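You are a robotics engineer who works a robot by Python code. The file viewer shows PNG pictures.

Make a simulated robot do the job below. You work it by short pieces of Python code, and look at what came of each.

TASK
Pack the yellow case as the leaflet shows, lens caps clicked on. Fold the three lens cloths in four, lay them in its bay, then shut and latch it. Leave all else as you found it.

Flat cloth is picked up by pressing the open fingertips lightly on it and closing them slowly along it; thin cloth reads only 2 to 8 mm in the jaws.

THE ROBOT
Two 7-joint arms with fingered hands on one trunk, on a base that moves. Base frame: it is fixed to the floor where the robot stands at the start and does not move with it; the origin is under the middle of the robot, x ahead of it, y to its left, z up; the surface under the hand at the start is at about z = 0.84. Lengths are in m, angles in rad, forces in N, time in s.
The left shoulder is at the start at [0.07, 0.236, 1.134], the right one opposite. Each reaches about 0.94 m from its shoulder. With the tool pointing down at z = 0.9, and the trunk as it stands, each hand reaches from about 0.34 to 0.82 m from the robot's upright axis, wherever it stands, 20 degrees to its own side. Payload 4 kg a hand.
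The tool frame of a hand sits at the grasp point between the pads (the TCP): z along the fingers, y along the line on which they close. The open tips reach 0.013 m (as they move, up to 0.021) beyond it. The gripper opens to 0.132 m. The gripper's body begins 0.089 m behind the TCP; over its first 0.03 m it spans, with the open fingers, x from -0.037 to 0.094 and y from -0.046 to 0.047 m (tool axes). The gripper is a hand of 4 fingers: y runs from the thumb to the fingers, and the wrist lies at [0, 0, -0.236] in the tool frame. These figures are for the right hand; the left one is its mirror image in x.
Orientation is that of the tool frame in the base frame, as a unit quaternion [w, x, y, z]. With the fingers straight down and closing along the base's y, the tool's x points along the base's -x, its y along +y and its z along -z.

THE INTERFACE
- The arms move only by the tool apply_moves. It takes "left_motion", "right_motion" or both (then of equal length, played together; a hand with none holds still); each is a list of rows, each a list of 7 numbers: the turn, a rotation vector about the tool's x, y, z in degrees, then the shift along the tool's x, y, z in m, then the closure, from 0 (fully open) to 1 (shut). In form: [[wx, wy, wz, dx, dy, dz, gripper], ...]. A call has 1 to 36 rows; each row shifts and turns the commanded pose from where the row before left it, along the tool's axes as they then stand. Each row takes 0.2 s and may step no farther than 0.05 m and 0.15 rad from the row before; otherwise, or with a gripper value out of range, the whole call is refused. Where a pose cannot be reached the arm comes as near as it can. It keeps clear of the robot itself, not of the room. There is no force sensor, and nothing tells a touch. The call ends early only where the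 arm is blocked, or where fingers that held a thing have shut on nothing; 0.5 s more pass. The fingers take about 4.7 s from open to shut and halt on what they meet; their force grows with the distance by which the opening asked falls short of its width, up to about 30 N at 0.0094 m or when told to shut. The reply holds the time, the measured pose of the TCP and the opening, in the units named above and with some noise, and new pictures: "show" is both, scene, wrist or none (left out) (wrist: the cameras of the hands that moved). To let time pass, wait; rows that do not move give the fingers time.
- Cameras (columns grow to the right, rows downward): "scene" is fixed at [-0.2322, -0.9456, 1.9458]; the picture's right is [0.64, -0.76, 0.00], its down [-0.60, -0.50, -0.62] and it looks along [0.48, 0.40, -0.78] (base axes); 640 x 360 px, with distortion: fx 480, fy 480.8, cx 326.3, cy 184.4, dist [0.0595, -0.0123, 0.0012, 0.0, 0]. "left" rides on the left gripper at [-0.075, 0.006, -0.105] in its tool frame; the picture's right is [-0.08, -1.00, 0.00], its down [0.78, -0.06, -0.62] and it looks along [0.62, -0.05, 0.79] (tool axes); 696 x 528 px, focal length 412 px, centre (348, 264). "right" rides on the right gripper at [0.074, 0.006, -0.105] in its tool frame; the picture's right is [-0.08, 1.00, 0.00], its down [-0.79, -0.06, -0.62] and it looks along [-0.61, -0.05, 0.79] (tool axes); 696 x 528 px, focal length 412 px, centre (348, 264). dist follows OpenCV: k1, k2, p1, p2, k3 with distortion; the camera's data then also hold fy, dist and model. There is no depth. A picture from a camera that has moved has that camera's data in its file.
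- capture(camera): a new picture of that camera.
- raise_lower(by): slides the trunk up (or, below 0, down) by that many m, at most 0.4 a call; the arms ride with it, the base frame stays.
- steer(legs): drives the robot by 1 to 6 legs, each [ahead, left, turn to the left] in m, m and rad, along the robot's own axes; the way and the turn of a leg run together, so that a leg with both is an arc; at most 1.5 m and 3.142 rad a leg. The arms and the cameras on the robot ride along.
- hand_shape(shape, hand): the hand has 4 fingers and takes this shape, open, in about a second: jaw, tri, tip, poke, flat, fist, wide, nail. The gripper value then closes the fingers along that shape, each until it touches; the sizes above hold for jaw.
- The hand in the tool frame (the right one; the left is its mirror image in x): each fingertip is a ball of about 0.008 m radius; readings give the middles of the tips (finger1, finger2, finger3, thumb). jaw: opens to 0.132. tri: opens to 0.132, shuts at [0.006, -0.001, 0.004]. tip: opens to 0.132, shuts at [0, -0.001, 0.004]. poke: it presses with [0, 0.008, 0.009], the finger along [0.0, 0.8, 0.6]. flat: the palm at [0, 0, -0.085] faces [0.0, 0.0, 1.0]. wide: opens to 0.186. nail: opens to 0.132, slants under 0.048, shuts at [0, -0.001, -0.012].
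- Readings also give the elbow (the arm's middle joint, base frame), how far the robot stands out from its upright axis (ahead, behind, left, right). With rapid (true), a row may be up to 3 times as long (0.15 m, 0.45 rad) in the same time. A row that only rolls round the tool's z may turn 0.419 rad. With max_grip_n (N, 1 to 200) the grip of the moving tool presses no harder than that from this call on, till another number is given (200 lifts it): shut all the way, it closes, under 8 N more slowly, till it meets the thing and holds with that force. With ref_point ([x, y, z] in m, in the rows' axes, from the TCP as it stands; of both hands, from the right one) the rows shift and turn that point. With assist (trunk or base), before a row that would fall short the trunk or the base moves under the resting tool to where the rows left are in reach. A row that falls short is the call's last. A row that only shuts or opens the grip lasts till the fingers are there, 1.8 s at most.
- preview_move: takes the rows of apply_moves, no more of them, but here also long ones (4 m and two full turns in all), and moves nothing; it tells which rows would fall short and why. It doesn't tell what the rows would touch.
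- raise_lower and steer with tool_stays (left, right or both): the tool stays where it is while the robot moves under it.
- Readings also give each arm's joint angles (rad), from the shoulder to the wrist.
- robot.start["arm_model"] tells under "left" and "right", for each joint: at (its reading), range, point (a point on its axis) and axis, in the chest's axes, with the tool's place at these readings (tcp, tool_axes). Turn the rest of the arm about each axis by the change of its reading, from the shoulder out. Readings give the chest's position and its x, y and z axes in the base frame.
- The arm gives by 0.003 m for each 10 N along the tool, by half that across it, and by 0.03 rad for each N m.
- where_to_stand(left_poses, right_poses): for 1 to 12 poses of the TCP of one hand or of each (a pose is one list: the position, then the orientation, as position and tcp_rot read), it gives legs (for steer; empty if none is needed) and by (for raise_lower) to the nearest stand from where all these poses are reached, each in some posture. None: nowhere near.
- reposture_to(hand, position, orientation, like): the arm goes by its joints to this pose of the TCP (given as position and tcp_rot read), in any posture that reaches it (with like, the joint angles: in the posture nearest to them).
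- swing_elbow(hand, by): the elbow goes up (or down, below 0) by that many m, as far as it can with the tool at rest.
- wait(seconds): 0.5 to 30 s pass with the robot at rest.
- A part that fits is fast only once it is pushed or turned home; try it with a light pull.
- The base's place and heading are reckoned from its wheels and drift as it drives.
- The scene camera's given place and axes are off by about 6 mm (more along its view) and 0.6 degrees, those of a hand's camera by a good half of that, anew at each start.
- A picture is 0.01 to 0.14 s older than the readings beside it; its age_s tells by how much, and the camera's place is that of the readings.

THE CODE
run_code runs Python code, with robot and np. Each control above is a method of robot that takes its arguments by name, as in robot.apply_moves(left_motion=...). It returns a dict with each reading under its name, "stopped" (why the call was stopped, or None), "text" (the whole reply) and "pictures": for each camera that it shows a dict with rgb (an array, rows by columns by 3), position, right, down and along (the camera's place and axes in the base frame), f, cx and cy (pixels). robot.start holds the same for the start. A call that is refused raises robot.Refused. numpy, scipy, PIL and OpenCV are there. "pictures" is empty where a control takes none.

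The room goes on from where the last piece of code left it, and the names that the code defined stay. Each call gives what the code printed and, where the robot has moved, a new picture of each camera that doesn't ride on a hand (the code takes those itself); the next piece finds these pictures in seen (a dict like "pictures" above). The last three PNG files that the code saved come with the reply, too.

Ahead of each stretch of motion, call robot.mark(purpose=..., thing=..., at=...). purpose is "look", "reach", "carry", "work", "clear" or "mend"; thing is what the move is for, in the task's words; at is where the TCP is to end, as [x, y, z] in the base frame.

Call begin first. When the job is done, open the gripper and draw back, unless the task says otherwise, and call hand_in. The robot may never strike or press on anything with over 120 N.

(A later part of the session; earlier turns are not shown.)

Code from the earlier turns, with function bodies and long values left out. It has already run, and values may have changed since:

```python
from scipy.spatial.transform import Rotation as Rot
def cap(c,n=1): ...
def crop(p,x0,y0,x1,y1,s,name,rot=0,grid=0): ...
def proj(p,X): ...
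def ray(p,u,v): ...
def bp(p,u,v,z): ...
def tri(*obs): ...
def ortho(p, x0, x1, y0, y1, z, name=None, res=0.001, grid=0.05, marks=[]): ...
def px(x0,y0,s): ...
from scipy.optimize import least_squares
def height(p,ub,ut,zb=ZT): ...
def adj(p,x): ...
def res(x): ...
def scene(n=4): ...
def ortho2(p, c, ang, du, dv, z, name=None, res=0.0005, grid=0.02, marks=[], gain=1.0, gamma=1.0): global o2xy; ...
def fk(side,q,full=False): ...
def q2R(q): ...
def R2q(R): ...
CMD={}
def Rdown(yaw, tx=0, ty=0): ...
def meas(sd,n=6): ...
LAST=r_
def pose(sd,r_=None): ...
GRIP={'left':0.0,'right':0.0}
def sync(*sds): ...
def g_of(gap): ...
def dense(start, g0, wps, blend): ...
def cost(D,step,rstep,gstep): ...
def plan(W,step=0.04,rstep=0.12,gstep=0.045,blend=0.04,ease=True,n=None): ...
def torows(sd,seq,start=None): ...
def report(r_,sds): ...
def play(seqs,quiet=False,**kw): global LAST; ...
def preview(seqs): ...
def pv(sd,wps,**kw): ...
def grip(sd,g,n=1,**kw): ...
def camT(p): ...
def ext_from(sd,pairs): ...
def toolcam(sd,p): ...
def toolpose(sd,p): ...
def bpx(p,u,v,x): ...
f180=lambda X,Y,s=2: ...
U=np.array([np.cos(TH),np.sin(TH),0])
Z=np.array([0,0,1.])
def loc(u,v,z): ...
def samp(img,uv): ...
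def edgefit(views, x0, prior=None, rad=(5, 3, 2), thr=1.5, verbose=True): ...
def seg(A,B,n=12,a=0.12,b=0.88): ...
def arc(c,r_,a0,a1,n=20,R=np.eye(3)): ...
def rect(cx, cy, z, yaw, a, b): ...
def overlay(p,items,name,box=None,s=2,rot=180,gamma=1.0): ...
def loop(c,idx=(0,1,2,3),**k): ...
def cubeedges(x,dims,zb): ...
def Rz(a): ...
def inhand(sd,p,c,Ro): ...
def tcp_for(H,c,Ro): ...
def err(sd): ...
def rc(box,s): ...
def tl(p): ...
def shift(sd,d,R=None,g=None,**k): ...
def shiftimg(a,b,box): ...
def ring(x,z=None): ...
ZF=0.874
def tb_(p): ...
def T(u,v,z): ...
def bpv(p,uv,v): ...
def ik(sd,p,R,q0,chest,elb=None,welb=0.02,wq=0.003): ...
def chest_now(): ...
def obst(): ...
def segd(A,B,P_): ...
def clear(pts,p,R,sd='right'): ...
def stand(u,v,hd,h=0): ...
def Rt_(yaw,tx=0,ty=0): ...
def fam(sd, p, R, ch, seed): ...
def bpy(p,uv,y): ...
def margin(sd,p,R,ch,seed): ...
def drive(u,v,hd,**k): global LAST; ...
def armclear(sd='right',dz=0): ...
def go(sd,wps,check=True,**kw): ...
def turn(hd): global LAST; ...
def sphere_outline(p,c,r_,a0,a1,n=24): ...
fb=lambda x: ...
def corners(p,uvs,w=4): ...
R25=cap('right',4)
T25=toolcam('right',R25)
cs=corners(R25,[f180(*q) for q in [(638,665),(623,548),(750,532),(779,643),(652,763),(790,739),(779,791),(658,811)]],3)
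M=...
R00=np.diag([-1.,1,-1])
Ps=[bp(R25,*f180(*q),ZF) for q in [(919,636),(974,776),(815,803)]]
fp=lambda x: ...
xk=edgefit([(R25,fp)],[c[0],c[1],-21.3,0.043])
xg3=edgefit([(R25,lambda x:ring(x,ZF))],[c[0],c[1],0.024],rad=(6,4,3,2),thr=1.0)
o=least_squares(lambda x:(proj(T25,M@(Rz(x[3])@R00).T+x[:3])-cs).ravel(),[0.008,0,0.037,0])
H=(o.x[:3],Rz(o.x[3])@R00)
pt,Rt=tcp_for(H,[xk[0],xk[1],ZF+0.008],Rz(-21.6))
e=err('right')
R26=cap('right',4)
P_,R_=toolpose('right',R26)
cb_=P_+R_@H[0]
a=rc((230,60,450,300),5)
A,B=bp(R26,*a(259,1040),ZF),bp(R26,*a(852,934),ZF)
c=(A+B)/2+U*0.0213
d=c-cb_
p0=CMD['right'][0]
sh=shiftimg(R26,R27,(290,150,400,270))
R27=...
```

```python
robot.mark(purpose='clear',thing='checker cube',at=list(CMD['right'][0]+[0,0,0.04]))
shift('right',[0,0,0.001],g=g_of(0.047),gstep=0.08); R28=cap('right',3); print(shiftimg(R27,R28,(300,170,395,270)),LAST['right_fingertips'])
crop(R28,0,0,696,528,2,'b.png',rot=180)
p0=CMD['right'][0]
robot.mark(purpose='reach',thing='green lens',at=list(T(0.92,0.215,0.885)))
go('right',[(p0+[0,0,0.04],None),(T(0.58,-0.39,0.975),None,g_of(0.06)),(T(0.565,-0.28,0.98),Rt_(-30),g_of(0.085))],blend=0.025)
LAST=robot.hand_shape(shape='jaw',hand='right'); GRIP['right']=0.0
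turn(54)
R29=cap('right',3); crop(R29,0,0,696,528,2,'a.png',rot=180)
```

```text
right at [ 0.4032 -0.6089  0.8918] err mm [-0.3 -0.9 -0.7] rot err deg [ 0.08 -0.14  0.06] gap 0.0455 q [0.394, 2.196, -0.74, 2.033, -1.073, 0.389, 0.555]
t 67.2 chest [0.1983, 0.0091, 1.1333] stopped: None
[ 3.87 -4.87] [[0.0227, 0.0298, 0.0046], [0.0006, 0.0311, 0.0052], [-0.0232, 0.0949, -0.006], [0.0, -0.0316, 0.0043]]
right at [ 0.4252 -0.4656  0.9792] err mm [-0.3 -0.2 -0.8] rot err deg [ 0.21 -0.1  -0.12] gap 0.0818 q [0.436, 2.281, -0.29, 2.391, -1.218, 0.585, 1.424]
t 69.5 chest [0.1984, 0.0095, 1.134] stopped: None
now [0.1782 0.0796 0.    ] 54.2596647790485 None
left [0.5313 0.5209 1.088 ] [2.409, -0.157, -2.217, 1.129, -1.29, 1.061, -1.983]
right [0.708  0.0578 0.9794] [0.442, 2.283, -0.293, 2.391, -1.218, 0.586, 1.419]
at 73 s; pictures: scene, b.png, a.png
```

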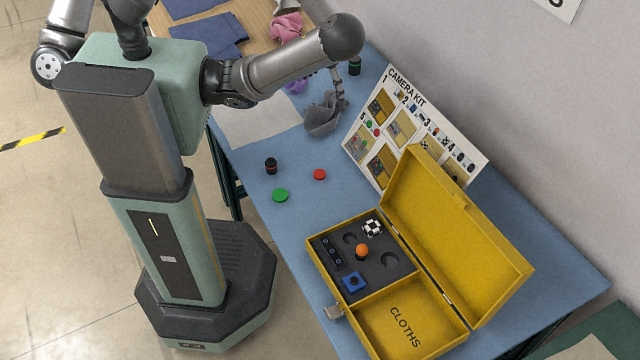

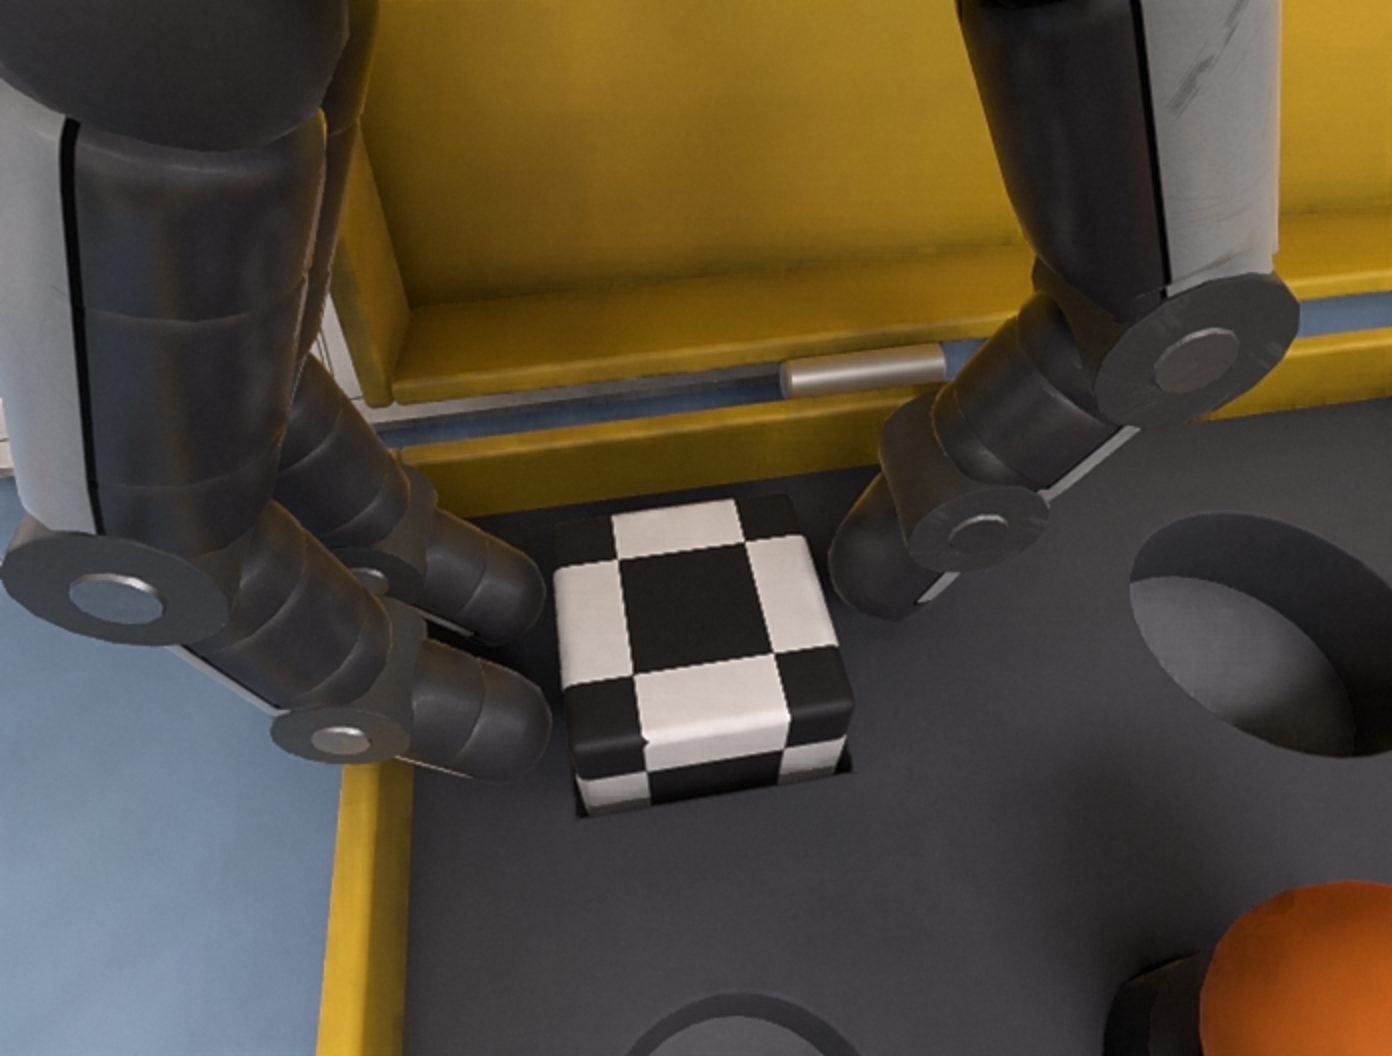

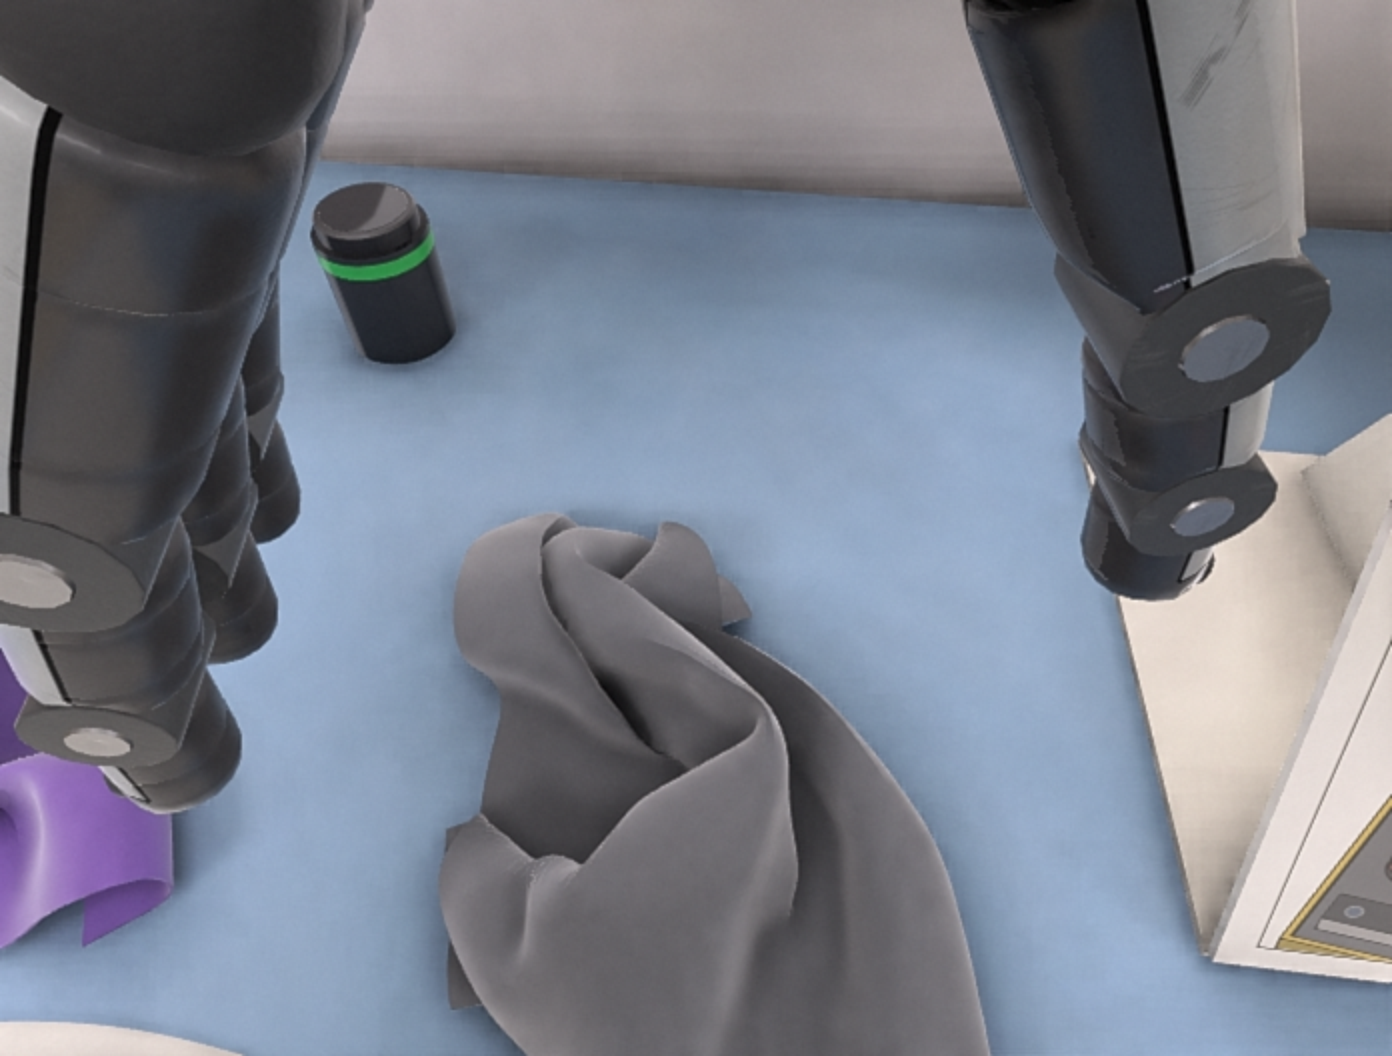

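```python
B=bp(R29,*f180(406,333),0.842); print(tb_(B),height(R29,f180(406,333),f180(362,210),0.842))
def cylsil(p,c,r_,z0,z1,n=8):
    d=np.array(c[:2])-p['position'][:2]; L=np.linalg.norm(d); a=np.arctan2(-d[1],-d[0]); b=np.arccos(r_/L); out=[]
    for t in (a+b,a-b):
        q=np.array([c[0]+r_*np.cos(t),c[1]+r_*np.sin(t)]); out.append(seg([*q,z0],[*q,z1],n=n))
    return np.concatenate(out)
def near_ang(p,c): d=p['position'][:2]-np.array(c[:2]); return np.degrees(np.arctan2(d[1],d[0]))
an=near_ang(R29,B)
fl=lambda x:np.concatenate([arc([x[0],x[1],0.842],x[2],an-70,an+70,16),cylsil(R29,x,x[2],0.845,0.875),arc([x[0],x[1],x[3]],x[4],an+110,an+250,14)])
xl=edgefit([(R29,fl)],[B[0],B[1],0.0225,0.897,0.019],rad=(6,4,2))
overlay(R29,[fl(xl)],'b.png',box=(450,330,560,450),s=8,gamma=0.6)
Rl=Rt_(15); tl_=np.array([xl[0],xl[1],0.95])
go('right',[(tl_,Rl,g_of(0.075))],gstep=0.06); armclear()
R30=cap('right',4); crop(R30,0,0,696,528,2,'a.png',rot=180)
```

```text
[0.9186 0.2129 0.842 ] (array([ 0.9334, -0.1337,  0.842 ]), np.float64(0.06128888248212659), array([-0.9256,  0.3152]))
fit [ 0.9331 -0.1347  0.0211  0.9049  0.0178] rms 0.37 n [44]
right at [ 0.9326 -0.1344  0.9496] err mm [-0.5  0.3 -0.4] rot err deg [0.13 0.22 0.22] gap 0.0789 q [-0.604, 2.409, 0.173, 1.436, -1.037, 0.733, 1.107]
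t 75.0 chest [0.2009, 0.0123, 1.1346] stopped: None
elbow [0.6985 0.0104 1.3326] wrist [0.8642 0.2221 1.2475] {'fore': 0.221, 'wr': 0.258, 'hand': 0.24, 'cam': 0.244}
at 75 s; pictures: scene, b.png, a.png
```

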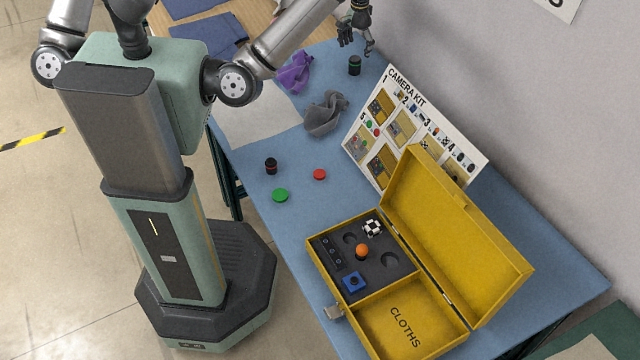

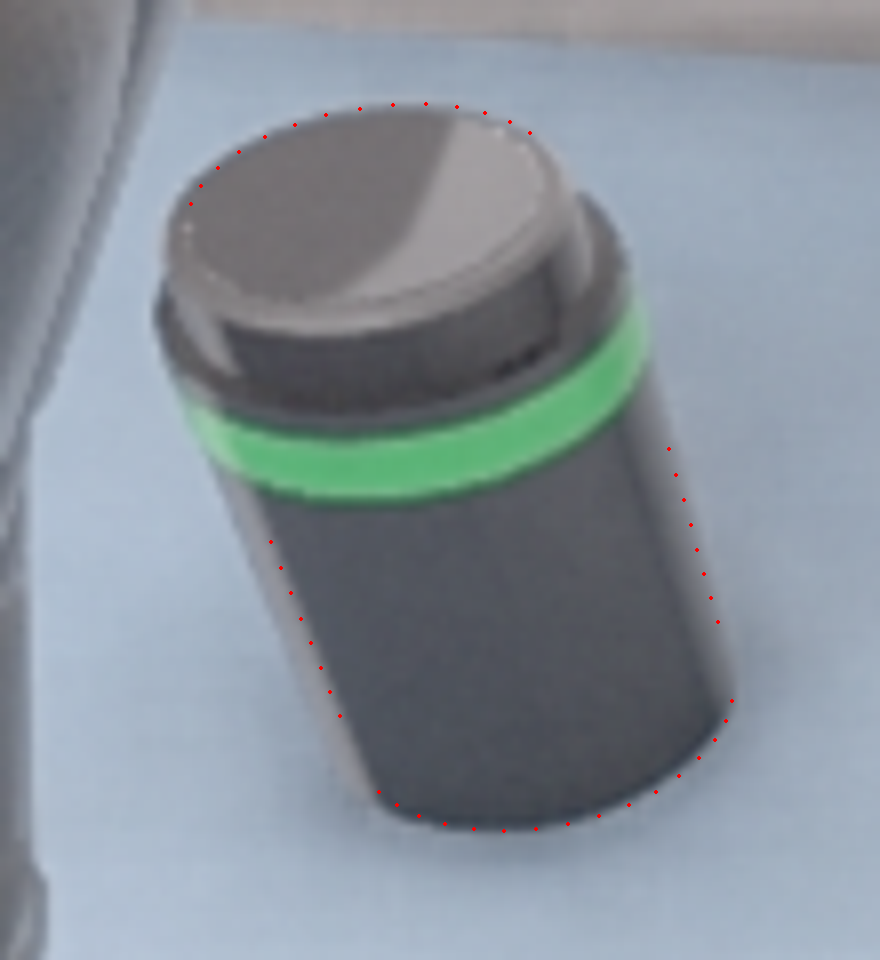

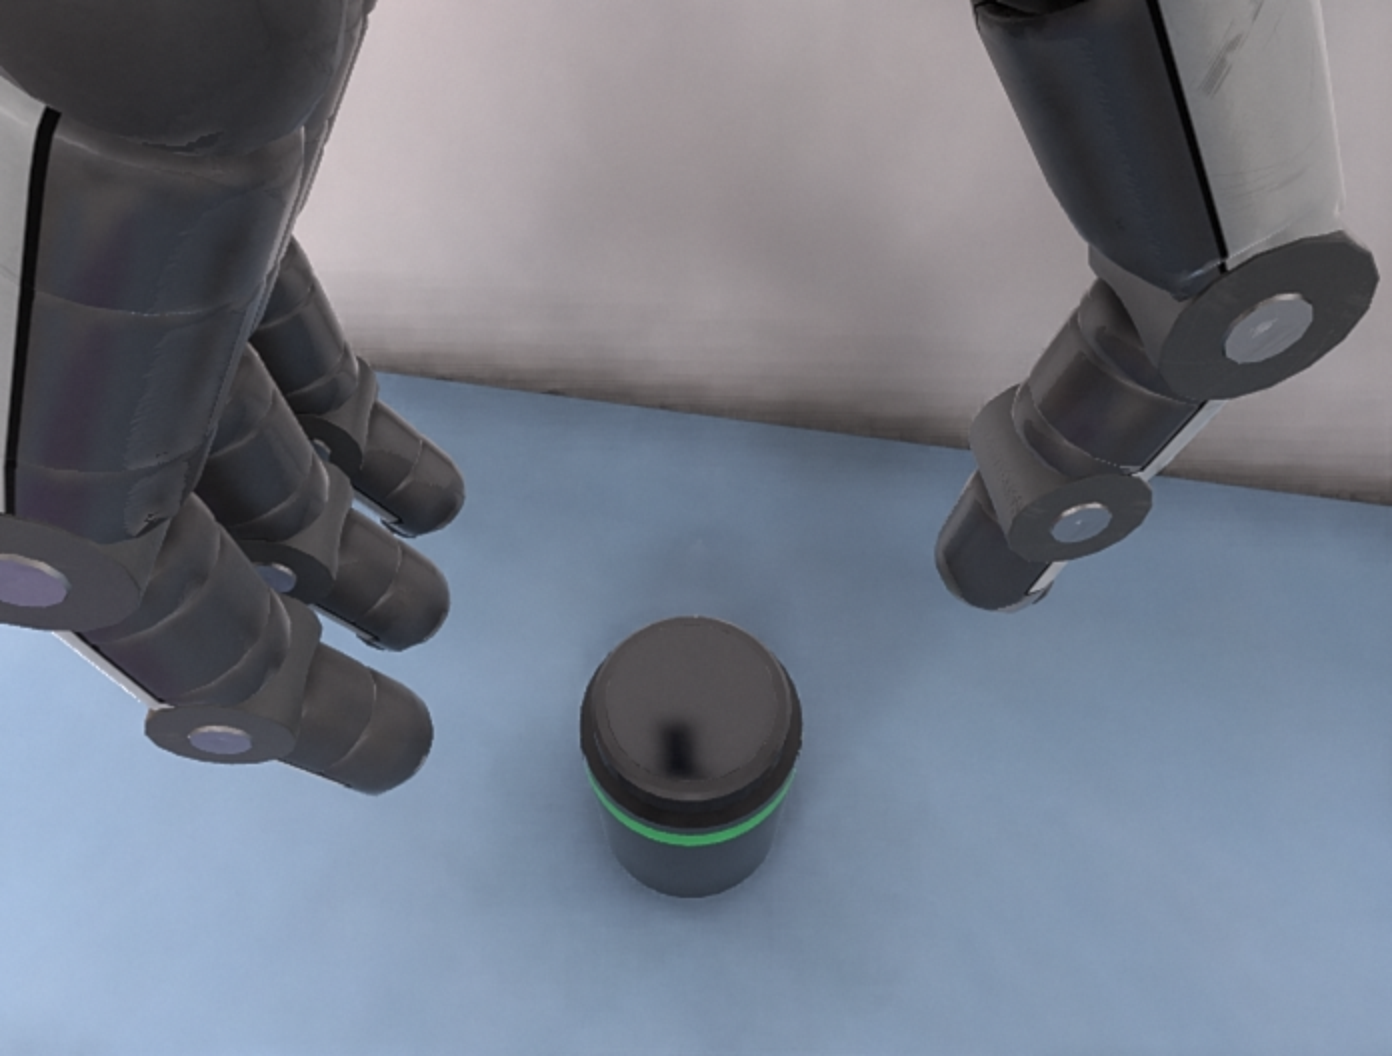

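```python
an=near_ang(R30,xl)
fl=lambda x:np.concatenate([arc([x[0],x[1],0.842],x[2],an-60,an+60,14),arc([x[0],x[1],x[3]],x[2],an+70,an+115,8),arc([x[0],x[1],x[3]],x[2],an-115,an-70,8),arc([x[0],x[1],x[4]],x[5],an+150,an+210,10)])
c=bp(R30,*f180(691,725),0.893); print(c)
xl2=edgefit([(R30,fl)],[c[0],c[1],0.0225,0.893,0.903,0.019],prior=[.01,.01,.001,.002,.001,.001],rad=(5,3,2))
overlay(R30,[fl(xl2)],'b.png',box=(280,70,420,230),s=6,gamma=0.6)
print(tri((R30,*f180(692,702)),(R29,*rc((450,330,560,450),8)(368,205))))
cl=np.array([xl2[0],xl2[1],0.883]); tl_=cl-Rl@np.array([0,-0.0005,0.0048])
go('right',[(tl_-err('right')*0.5,Rl,g_of(0.060))],step=0.022)
grip('right',g_of(0.015),max_grip_n=14); print(LAST['right_fingertips'])
R31=cap('right',4); crop(R31,0,0,696,528,2,'a.png',rot=180)
```

```text
[ 0.9308 -0.1343  0.893 ]
fit [ 0.9325 -0.1346  0.0233  0.8933  0.9028  0.0186] rms 0.25 n [40]
(array([ 0.9296, -0.1344,  0.9062]), [0.00015166637765574498, 0.0001516663776557703])
right at [ 0.932  -0.1344  0.8879] err mm [-0.8 -0.1 -0.1] rot err deg [0.01 0.11 0.22] gap 0.0597 q [-0.702, 2.347, 0.202, 1.473, -0.955, 0.621, 1.162]
t 76.8 chest [0.2009, 0.0123, 1.1346] stopped: None
right at [ 0.9319 -0.1344  0.888 ] err mm [-0.9 -0.1  0. ] rot err deg [0.01 0.11 0.22] gap 0.036 q [-0.702, 2.347, 0.202, 1.473, -0.955, 0.621, 1.162]
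t 78.3 chest [0.2009, 0.0123, 1.1346] stopped: None
[[0.0237, 0.0212, 0.0035], [-0.0002, 0.0314, 0.0057], [-0.0231, 0.0186, 0.0036], [0.0001, -0.0282, 0.003]]
at 78 s; pictures: scene, b.png, a.png
```

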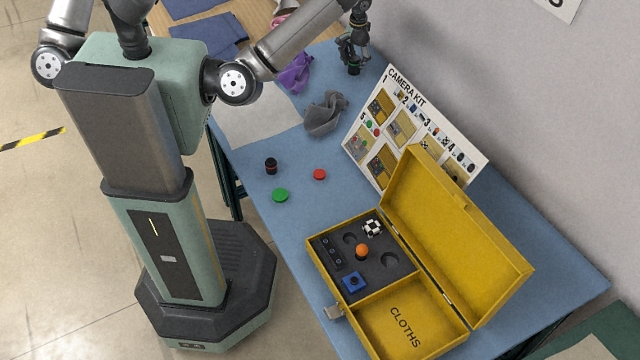

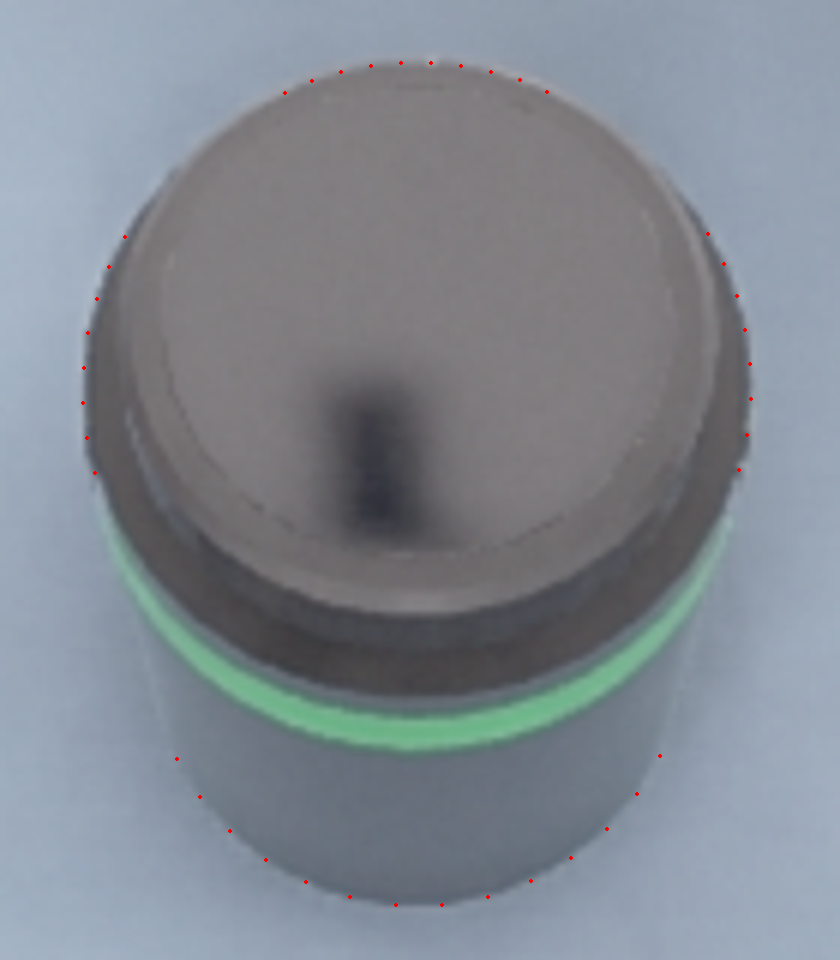

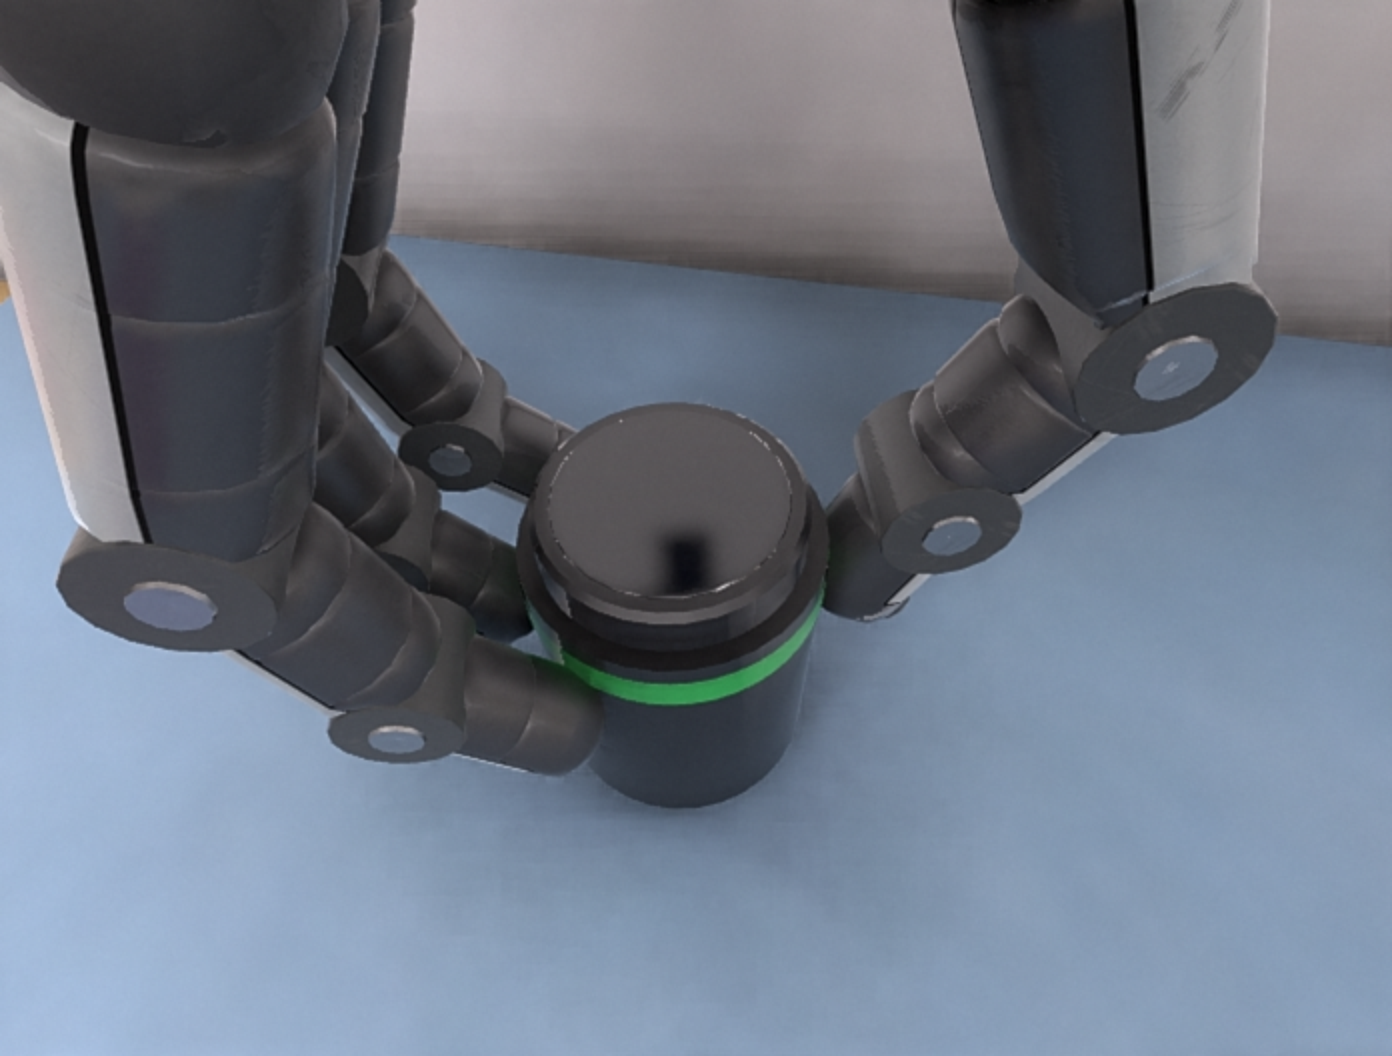

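```python
print(tb_(np.array([0.4765,-0.3518,0])),tb_(np.array([0.3416,-0.3173,0])))
TG2=[(T(0.457,-0.072,0.875),0),(T(0.457,-0.072,0.97),0),(T(0.57,-0.158,0.853),0),(T(0.57,-0.158,0.96),0),(T(0.433,-0.174,0.853),0),(T(0.433,-0.174,0.96),0),(T(0.58,-0.522,0.90),0),(T(0.522,-0.416,0.89),-30)]
res_=[]
for hd in (8,16,24):
  for u in (0.0,0.05,0.10):
    for v in (0.0,0.06,0.12):
        ms=[margin('right',p,Rt_(y),stand(u,v,hd),[0.2,2.25,-0.3,2.1,-1.15,0.45,0.7])[0] for p,y in TG2]
        res_.append((round(float(min(ms)),2),hd,u,v,np.round(ms,2)))
for r_ in sorted(res_,key=lambda t:-t[0])[:8]: print(r_)
```

```text
[ 0.5715 -0.1557  0.    ] [ 0.4332 -0.1723  0.    ]
(0.16, 8, 0.0, 0.12, array([0.23, 0.19, 0.22, 0.16, 0.23, 0.24, 0.28, 0.4 ]))
(0.14, 16, 0.0, 0.12, array([0.18, 0.2 , 0.39, 0.26, 0.14, 0.15, 0.4 , 0.4 ]))
(0.1, 16, 0.0, 0.0, array([0.1 , 0.11, 0.2 , 0.15, 0.1 , 0.12, 0.4 , 0.42]))
(0.1, 16, 0.0, 0.06, array([0.21, 0.22, 0.31, 0.22, 0.1 , 0.12, 0.4 , 0.4 ]))
(0.08, 8, 0.0, 0.06, array([0.08, 0.09, 0.12, 0.09, 0.2 , 0.22, 0.34, 0.4 ]))
(0.07, 24, 0.0, 0.12, array([0.08, 0.11, 0.44, 0.31, 0.07, 0.09, 0.4 , 0.4 ]))
(0.06, 8, 0.05, 0.12, array([0.11, 0.14, 0.31, 0.22, 0.06, 0.07, 0.4 , 0.41]))
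(0.03, 8, 0.05, 0.06, array([0.11, 0.14, 0.2 , 0.16, 0.03, 0.04, 0.4 , 0.4 ]))
at 78 s; pictures: none, as the robot has not moved
```

```python
robot.mark(purpose='carry',thing='green lens',at=list(T(0.58,-0.522,0.90)))
p0=CMD['right'][0]
go('right',[(p0+[0,0,0.035],None),(T(0.85,0.17,0.985),Rt_(22)),(T(0.76,0.10,0.995),Rt_(30))],blend=0.05)
drive(0.0,0.125,9)
go('right',[(T(0.565,-0.47,0.985),Rt_(-5))])
R32=cap('right',4); crop(R32,0,0,696,528,2,'a.png',rot=180); print(LAST['right_fingertips'])
```

```text
right at [ 0.7438 -0.182   0.9953] err mm [-0.9 -0.4  0.3] rot err deg [0.23 0.02 0.2 ] gap 0.0354 q [0.176, 2.293, -0.126, 2.168, -1.197, 0.618, 1.033]
t 80.4 chest [0.1999, 0.0118, 1.1339] stopped: None
leg [-0.1313  0.1355] -0.7899301687433082 now [-0.0018  0.1263  0.    ] 8.766815845661137 None
left [0.5596 0.1832 1.0884] [2.41, -0.155, -2.213, 1.131, -1.29, 1.058, -1.983]
right [ 0.4181 -0.2752  0.9956] [0.175, 2.293, -0.122, 2.168, -1.197, 0.62, 1.035]
right at [ 0.3577 -0.643   0.9851] err mm [ 0.9 -0.5  0.1] rot err deg [-0.22  0.05  0.04] gap 0.0354 q [-0.52, 2.375, -0.192, 1.169, -1.005, 0.946, 0.284]
t 85.4 chest [0.0487, 0.1148, 1.134] stopped: None
[[0.0232, 0.0208, 0.0041], [-0.0001, 0.0304, 0.0057], [-0.0235, 0.018, 0.0027], [-0.0004, -0.0279, 0.0045]]
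at 85 s; pictures: scene, a.png
```

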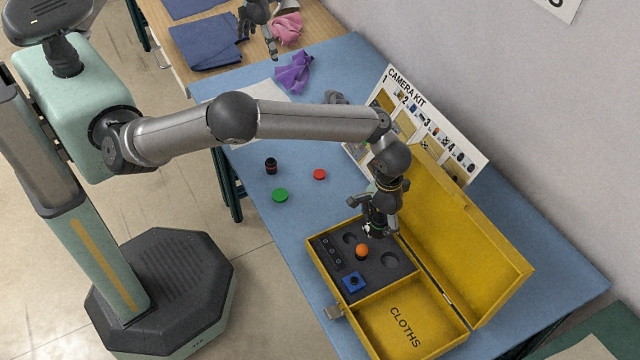

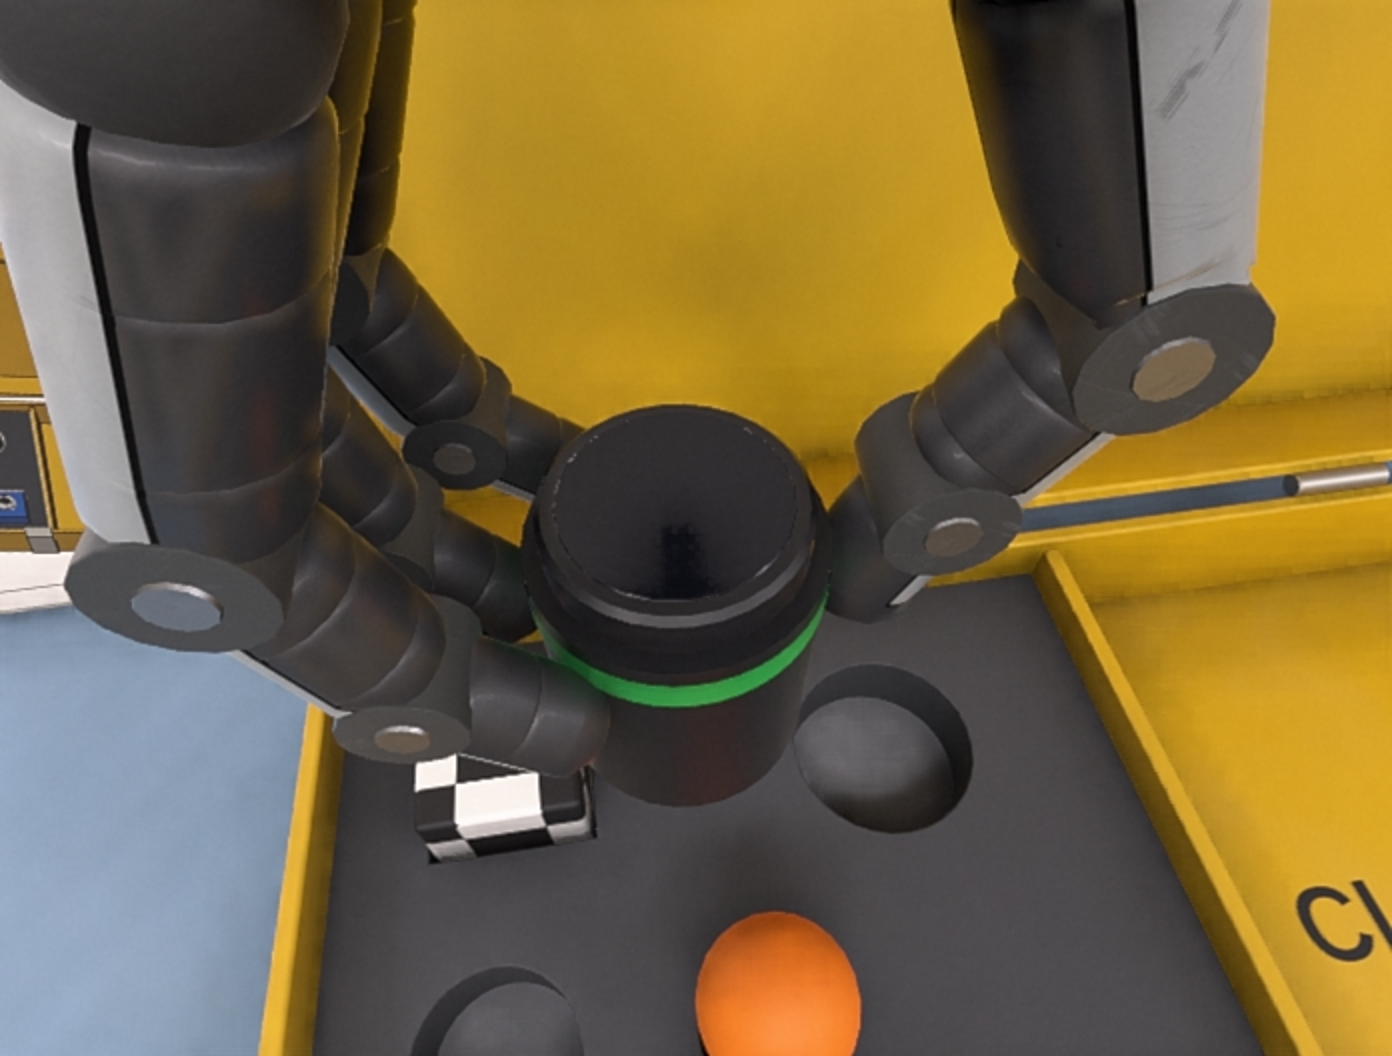

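```python
c=bp(R32,*f180(882,747),ZF); xg4=edgefit([(R32,lambda x:ring(x,ZF))],[c[0],c[1],0.024],rad=(6,4,3,2),thr=1.0); print(tb_(np.array([xg4[0],xg4[1],0])))
T32=toolcam('right',R32); T31=toolcam('right',R31)
zb=0.888-0.8435
for T_ in (T31,T32):
    fb=lambda x:arc([x[0],x[1],zb],0.0228,-65,45,18)
    xb=edgefit([(T_,fb)],[0.0,0.002],rad=(6,4,2),thr=0.8)
    ft=lambda x:np.concatenate([arc([x[0],x[1],x[2]],0.0228,-130,-70,10),arc([x[0],x[1],x[2]],0.0228,80,130,10)])
    xt=edgefit([(T_,ft)],[0.0,0.002,zb-0.051],rad=(6,4,2),thr=0.8)
overlay(T32,[fb(xb),ft(xt)],'b.png',box=(260,110,450,340),s=4,gamma=0.6)
```

```text
fit [ 0.346  -0.6969  0.0242] rms 0.42 n [36]
[ 0.5746 -0.5246  0.    ]
fit [0.0007 0.0018] rms 0.15 n [18]
fit [ 0.0017  0.0026 -0.0089] rms 0.69 n [19]
fit [0.0004 0.0017] rms 0.2 n [17]
fit [ 0.0005  0.0021 -0.0085] rms 0.9 n [18]
at 85 s; pictures: b.png
```

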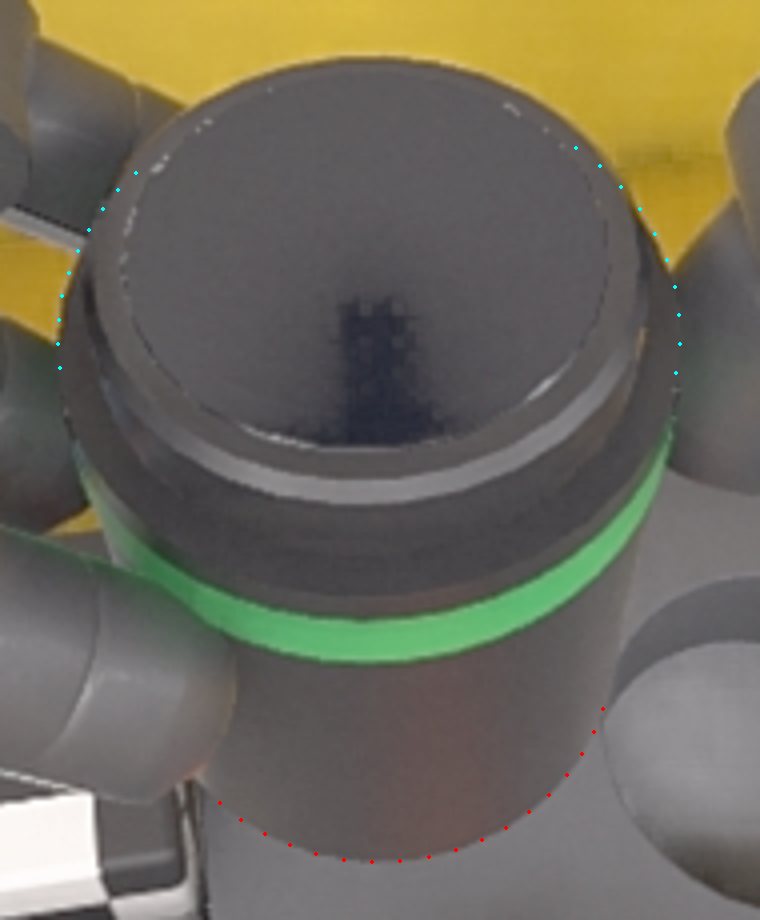

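```python
hb=np.array([0.0004,0.0017,0.0442]); Rl=CMD['right'][1]
pt=np.array([xg4[0],xg4[1],ZF+0.008])-Rl@hb; e=err('right')
go('right',[(pt-e+[0.0,0.004,0.035],Rl),(pt-e,Rl)],step=0.03,blend=0.02)
R33=cap('right',4); P_,R_=toolpose('right',R33); cb_=P_+R_@hb; print('bottom',cb_)
an=near_ang(R33,xg4)
fr=lambda x:arc([x[0],x[1],ZF],0.0243,an-55,an+65,20)
xg5=edgefit([(R33,fr)],xg4[:2],rad=(4,3,2),thr=0.8); d=np.array([xg5[0]-cb_[0],xg5[1]-cb_[1],0]); print(d)
overlay(R33,[fr(xg5),arc(cb_,0.0228,an-60,an+60,12)],'a.png',box=(250,80,450,280),s=5,gamma=0.6)
```

```text
right at [ 0.3456 -0.6989  0.9257] err mm [ 0.9 -0.8 -0.4] rot err deg [-0.11  0.03  0.04] gap 0.0354 q [-0.749, 2.297, -0.185, 0.955, -0.864, 1.0, 0.26]
t 86.7 chest [0.0485, 0.1146, 1.1341] stopped: None
bottom [ 0.3461 -0.6975  0.8814]
fit [ 0.3462 -0.6958] rms 0.21 n [20]
[0.     0.0018 0.    ]
at 87 s; pictures: scene, a.png
```

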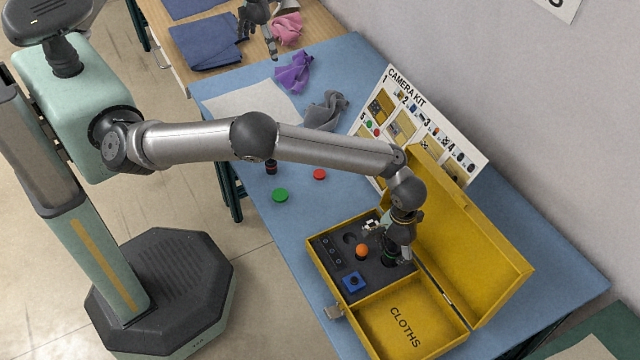

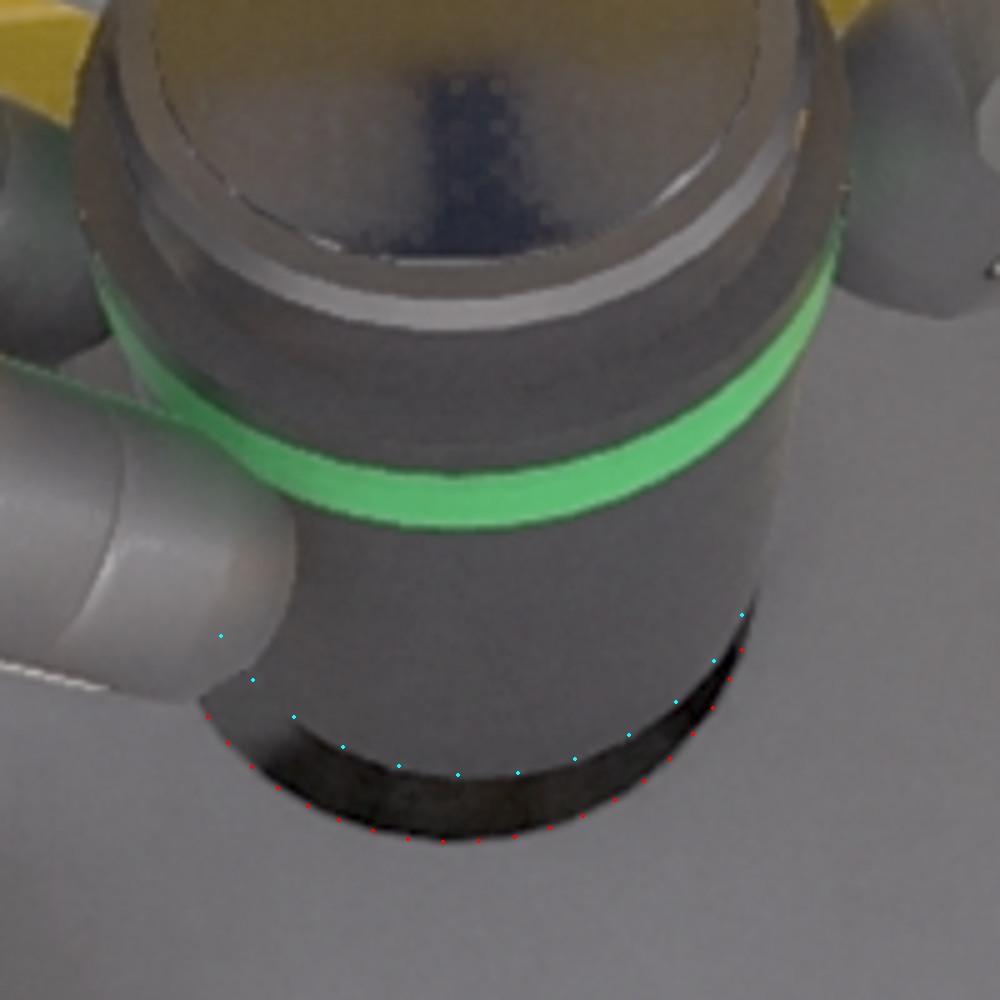

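```python
p0=CMD['right'][0]
go('right',[(p0+d-0.003*Z,None),(p0+d-0.015*Z,None)],step=0.005,ease=False,blend=0.001)
R34=cap('right',3); sh=shiftimg(R33,R34,(295,160,420,300)); print(sh,LAST['right_fingertips'])
if np.abs(sh).max()<1.3:
    shift('right',[0,0,-0.0125],step=0.0065,ease=False)
    R34=cap('right',3); print(shiftimg(R33,R34,(295,160,420,300)),LAST['right_fingertips'])
crop(R34,0,0,696,528,2,'b.png',rot=180)
```

```text
right at [ 0.3458 -0.6969  0.9109] err mm [ 1.1 -0.6 -0.2] rot err deg [-0.11  0.03  0.04] gap 0.0354 q [-0.759, 2.278, -0.162, 0.974, -0.853, 0.963, 0.276]
t 88.0 chest [0.0486, 0.1147, 1.134] stopped: None
[0.7  0.18] [[0.0232, 0.0208, 0.0041], [-0.0001, 0.0304, 0.0057], [-0.0235, 0.018, 0.0027], [-0.0004, -0.0279, 0.0045]]
right at [ 0.3453 -0.6975  0.8997] err mm [ 0.6 -1.2  1.1] rot err deg [-0.14 -0.09  0.04] gap 0.0354 q [-0.775, 2.265, -0.148, 0.979, -0.84, 0.944, 0.286]
t 88.7 chest [0.0484, 0.1147, 1.1341] stopped: None
[-0.21  2.08] [[0.0232, 0.0208, 0.0041], [-0.0006, 0.0299, 0.005], [-0.0228, 0.0193, 0.0034], [-0.0004, -0.0279, 0.0045]]
at 89 s; pictures: scene, b.png
```

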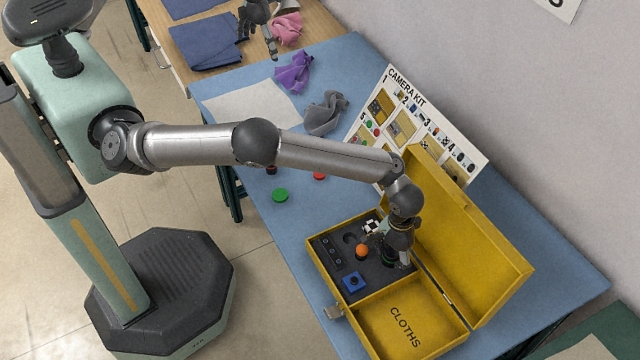

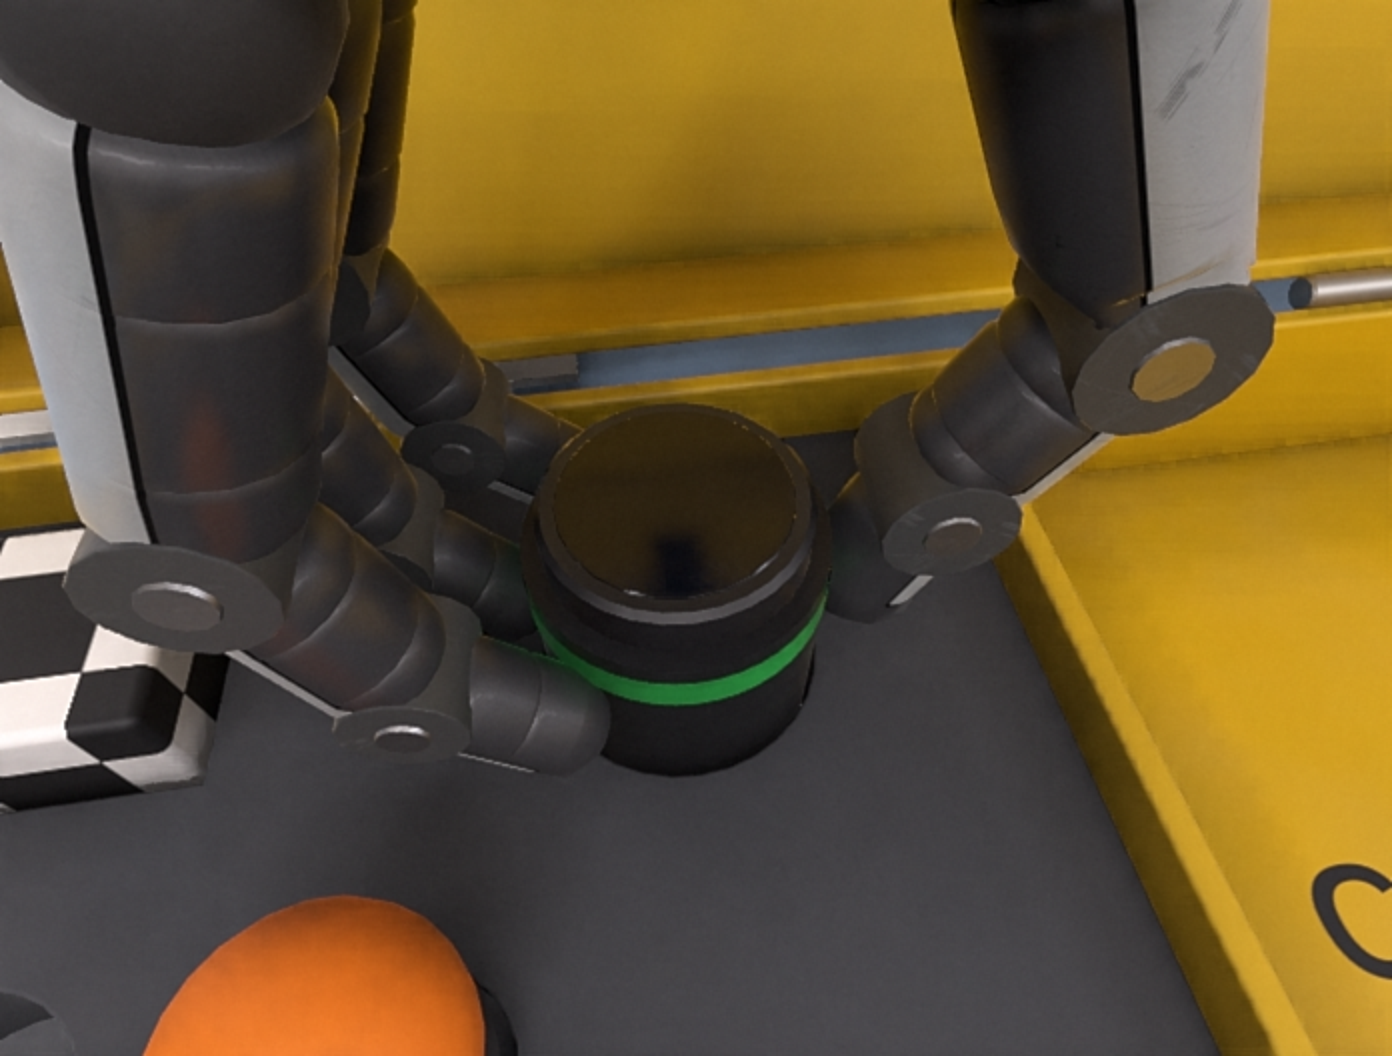

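```python
robot.mark(purpose='clear',thing='green lens',at=list(CMD['right'][0]+[0,0,0.05]))
shift('right',[0,0,0.001],g=g_of(0.058),gstep=0.12); R35=cap('right',3); print(shiftimg(R34,R35,(295,160,420,300)),LAST['right_fingertips'])
crop(R35,0,0,696,528,2,'b.png',rot=180)
p0=CMD['right'][0]
robot.mark(purpose='reach',thing='red lens',at=list(T(0.455,-0.075,0.875)))
go('right',[(p0+[0,0,0.05],None),(T(0.55,-0.46,0.975),None),(T(0.452,-0.076,0.94),Rt_(-5),g_of(0.056))],blend=0.03)
R36=cap('right',4); crop(R36,0,0,696,528,2,'a.png',rot=180)
```

```text
right at [ 0.3452 -0.6975  0.899 ] err mm [ 0.5 -1.2 -0.6] rot err deg [-0.11  0.03  0.04] gap 0.0571 q [-0.777, 2.264, -0.148, 0.979, -0.84, 0.944, 0.286]
t 90.9 chest [0.0485, 0.1149, 1.134] stopped: None
[0.3  1.32] [[0.0238, 0.0368, 0.0047], [0.0004, 0.0375, 0.0056], [-0.0233, 0.036, 0.005], [0.0004, -0.0381, 0.003]]
right at [ 0.3946 -0.2345  0.94  ] err mm [ 0.7 -0.2  0. ] rot err deg [-0.25 -0.06  0.15] gap 0.056 q [-0.503, 2.368, 0.63, 2.264, -1.072, 0.478, 1.51]
t 94.3 chest [0.0481, 0.1158, 1.1343] stopped: None
at 94 s; pictures: scene, b.png, a.png
```

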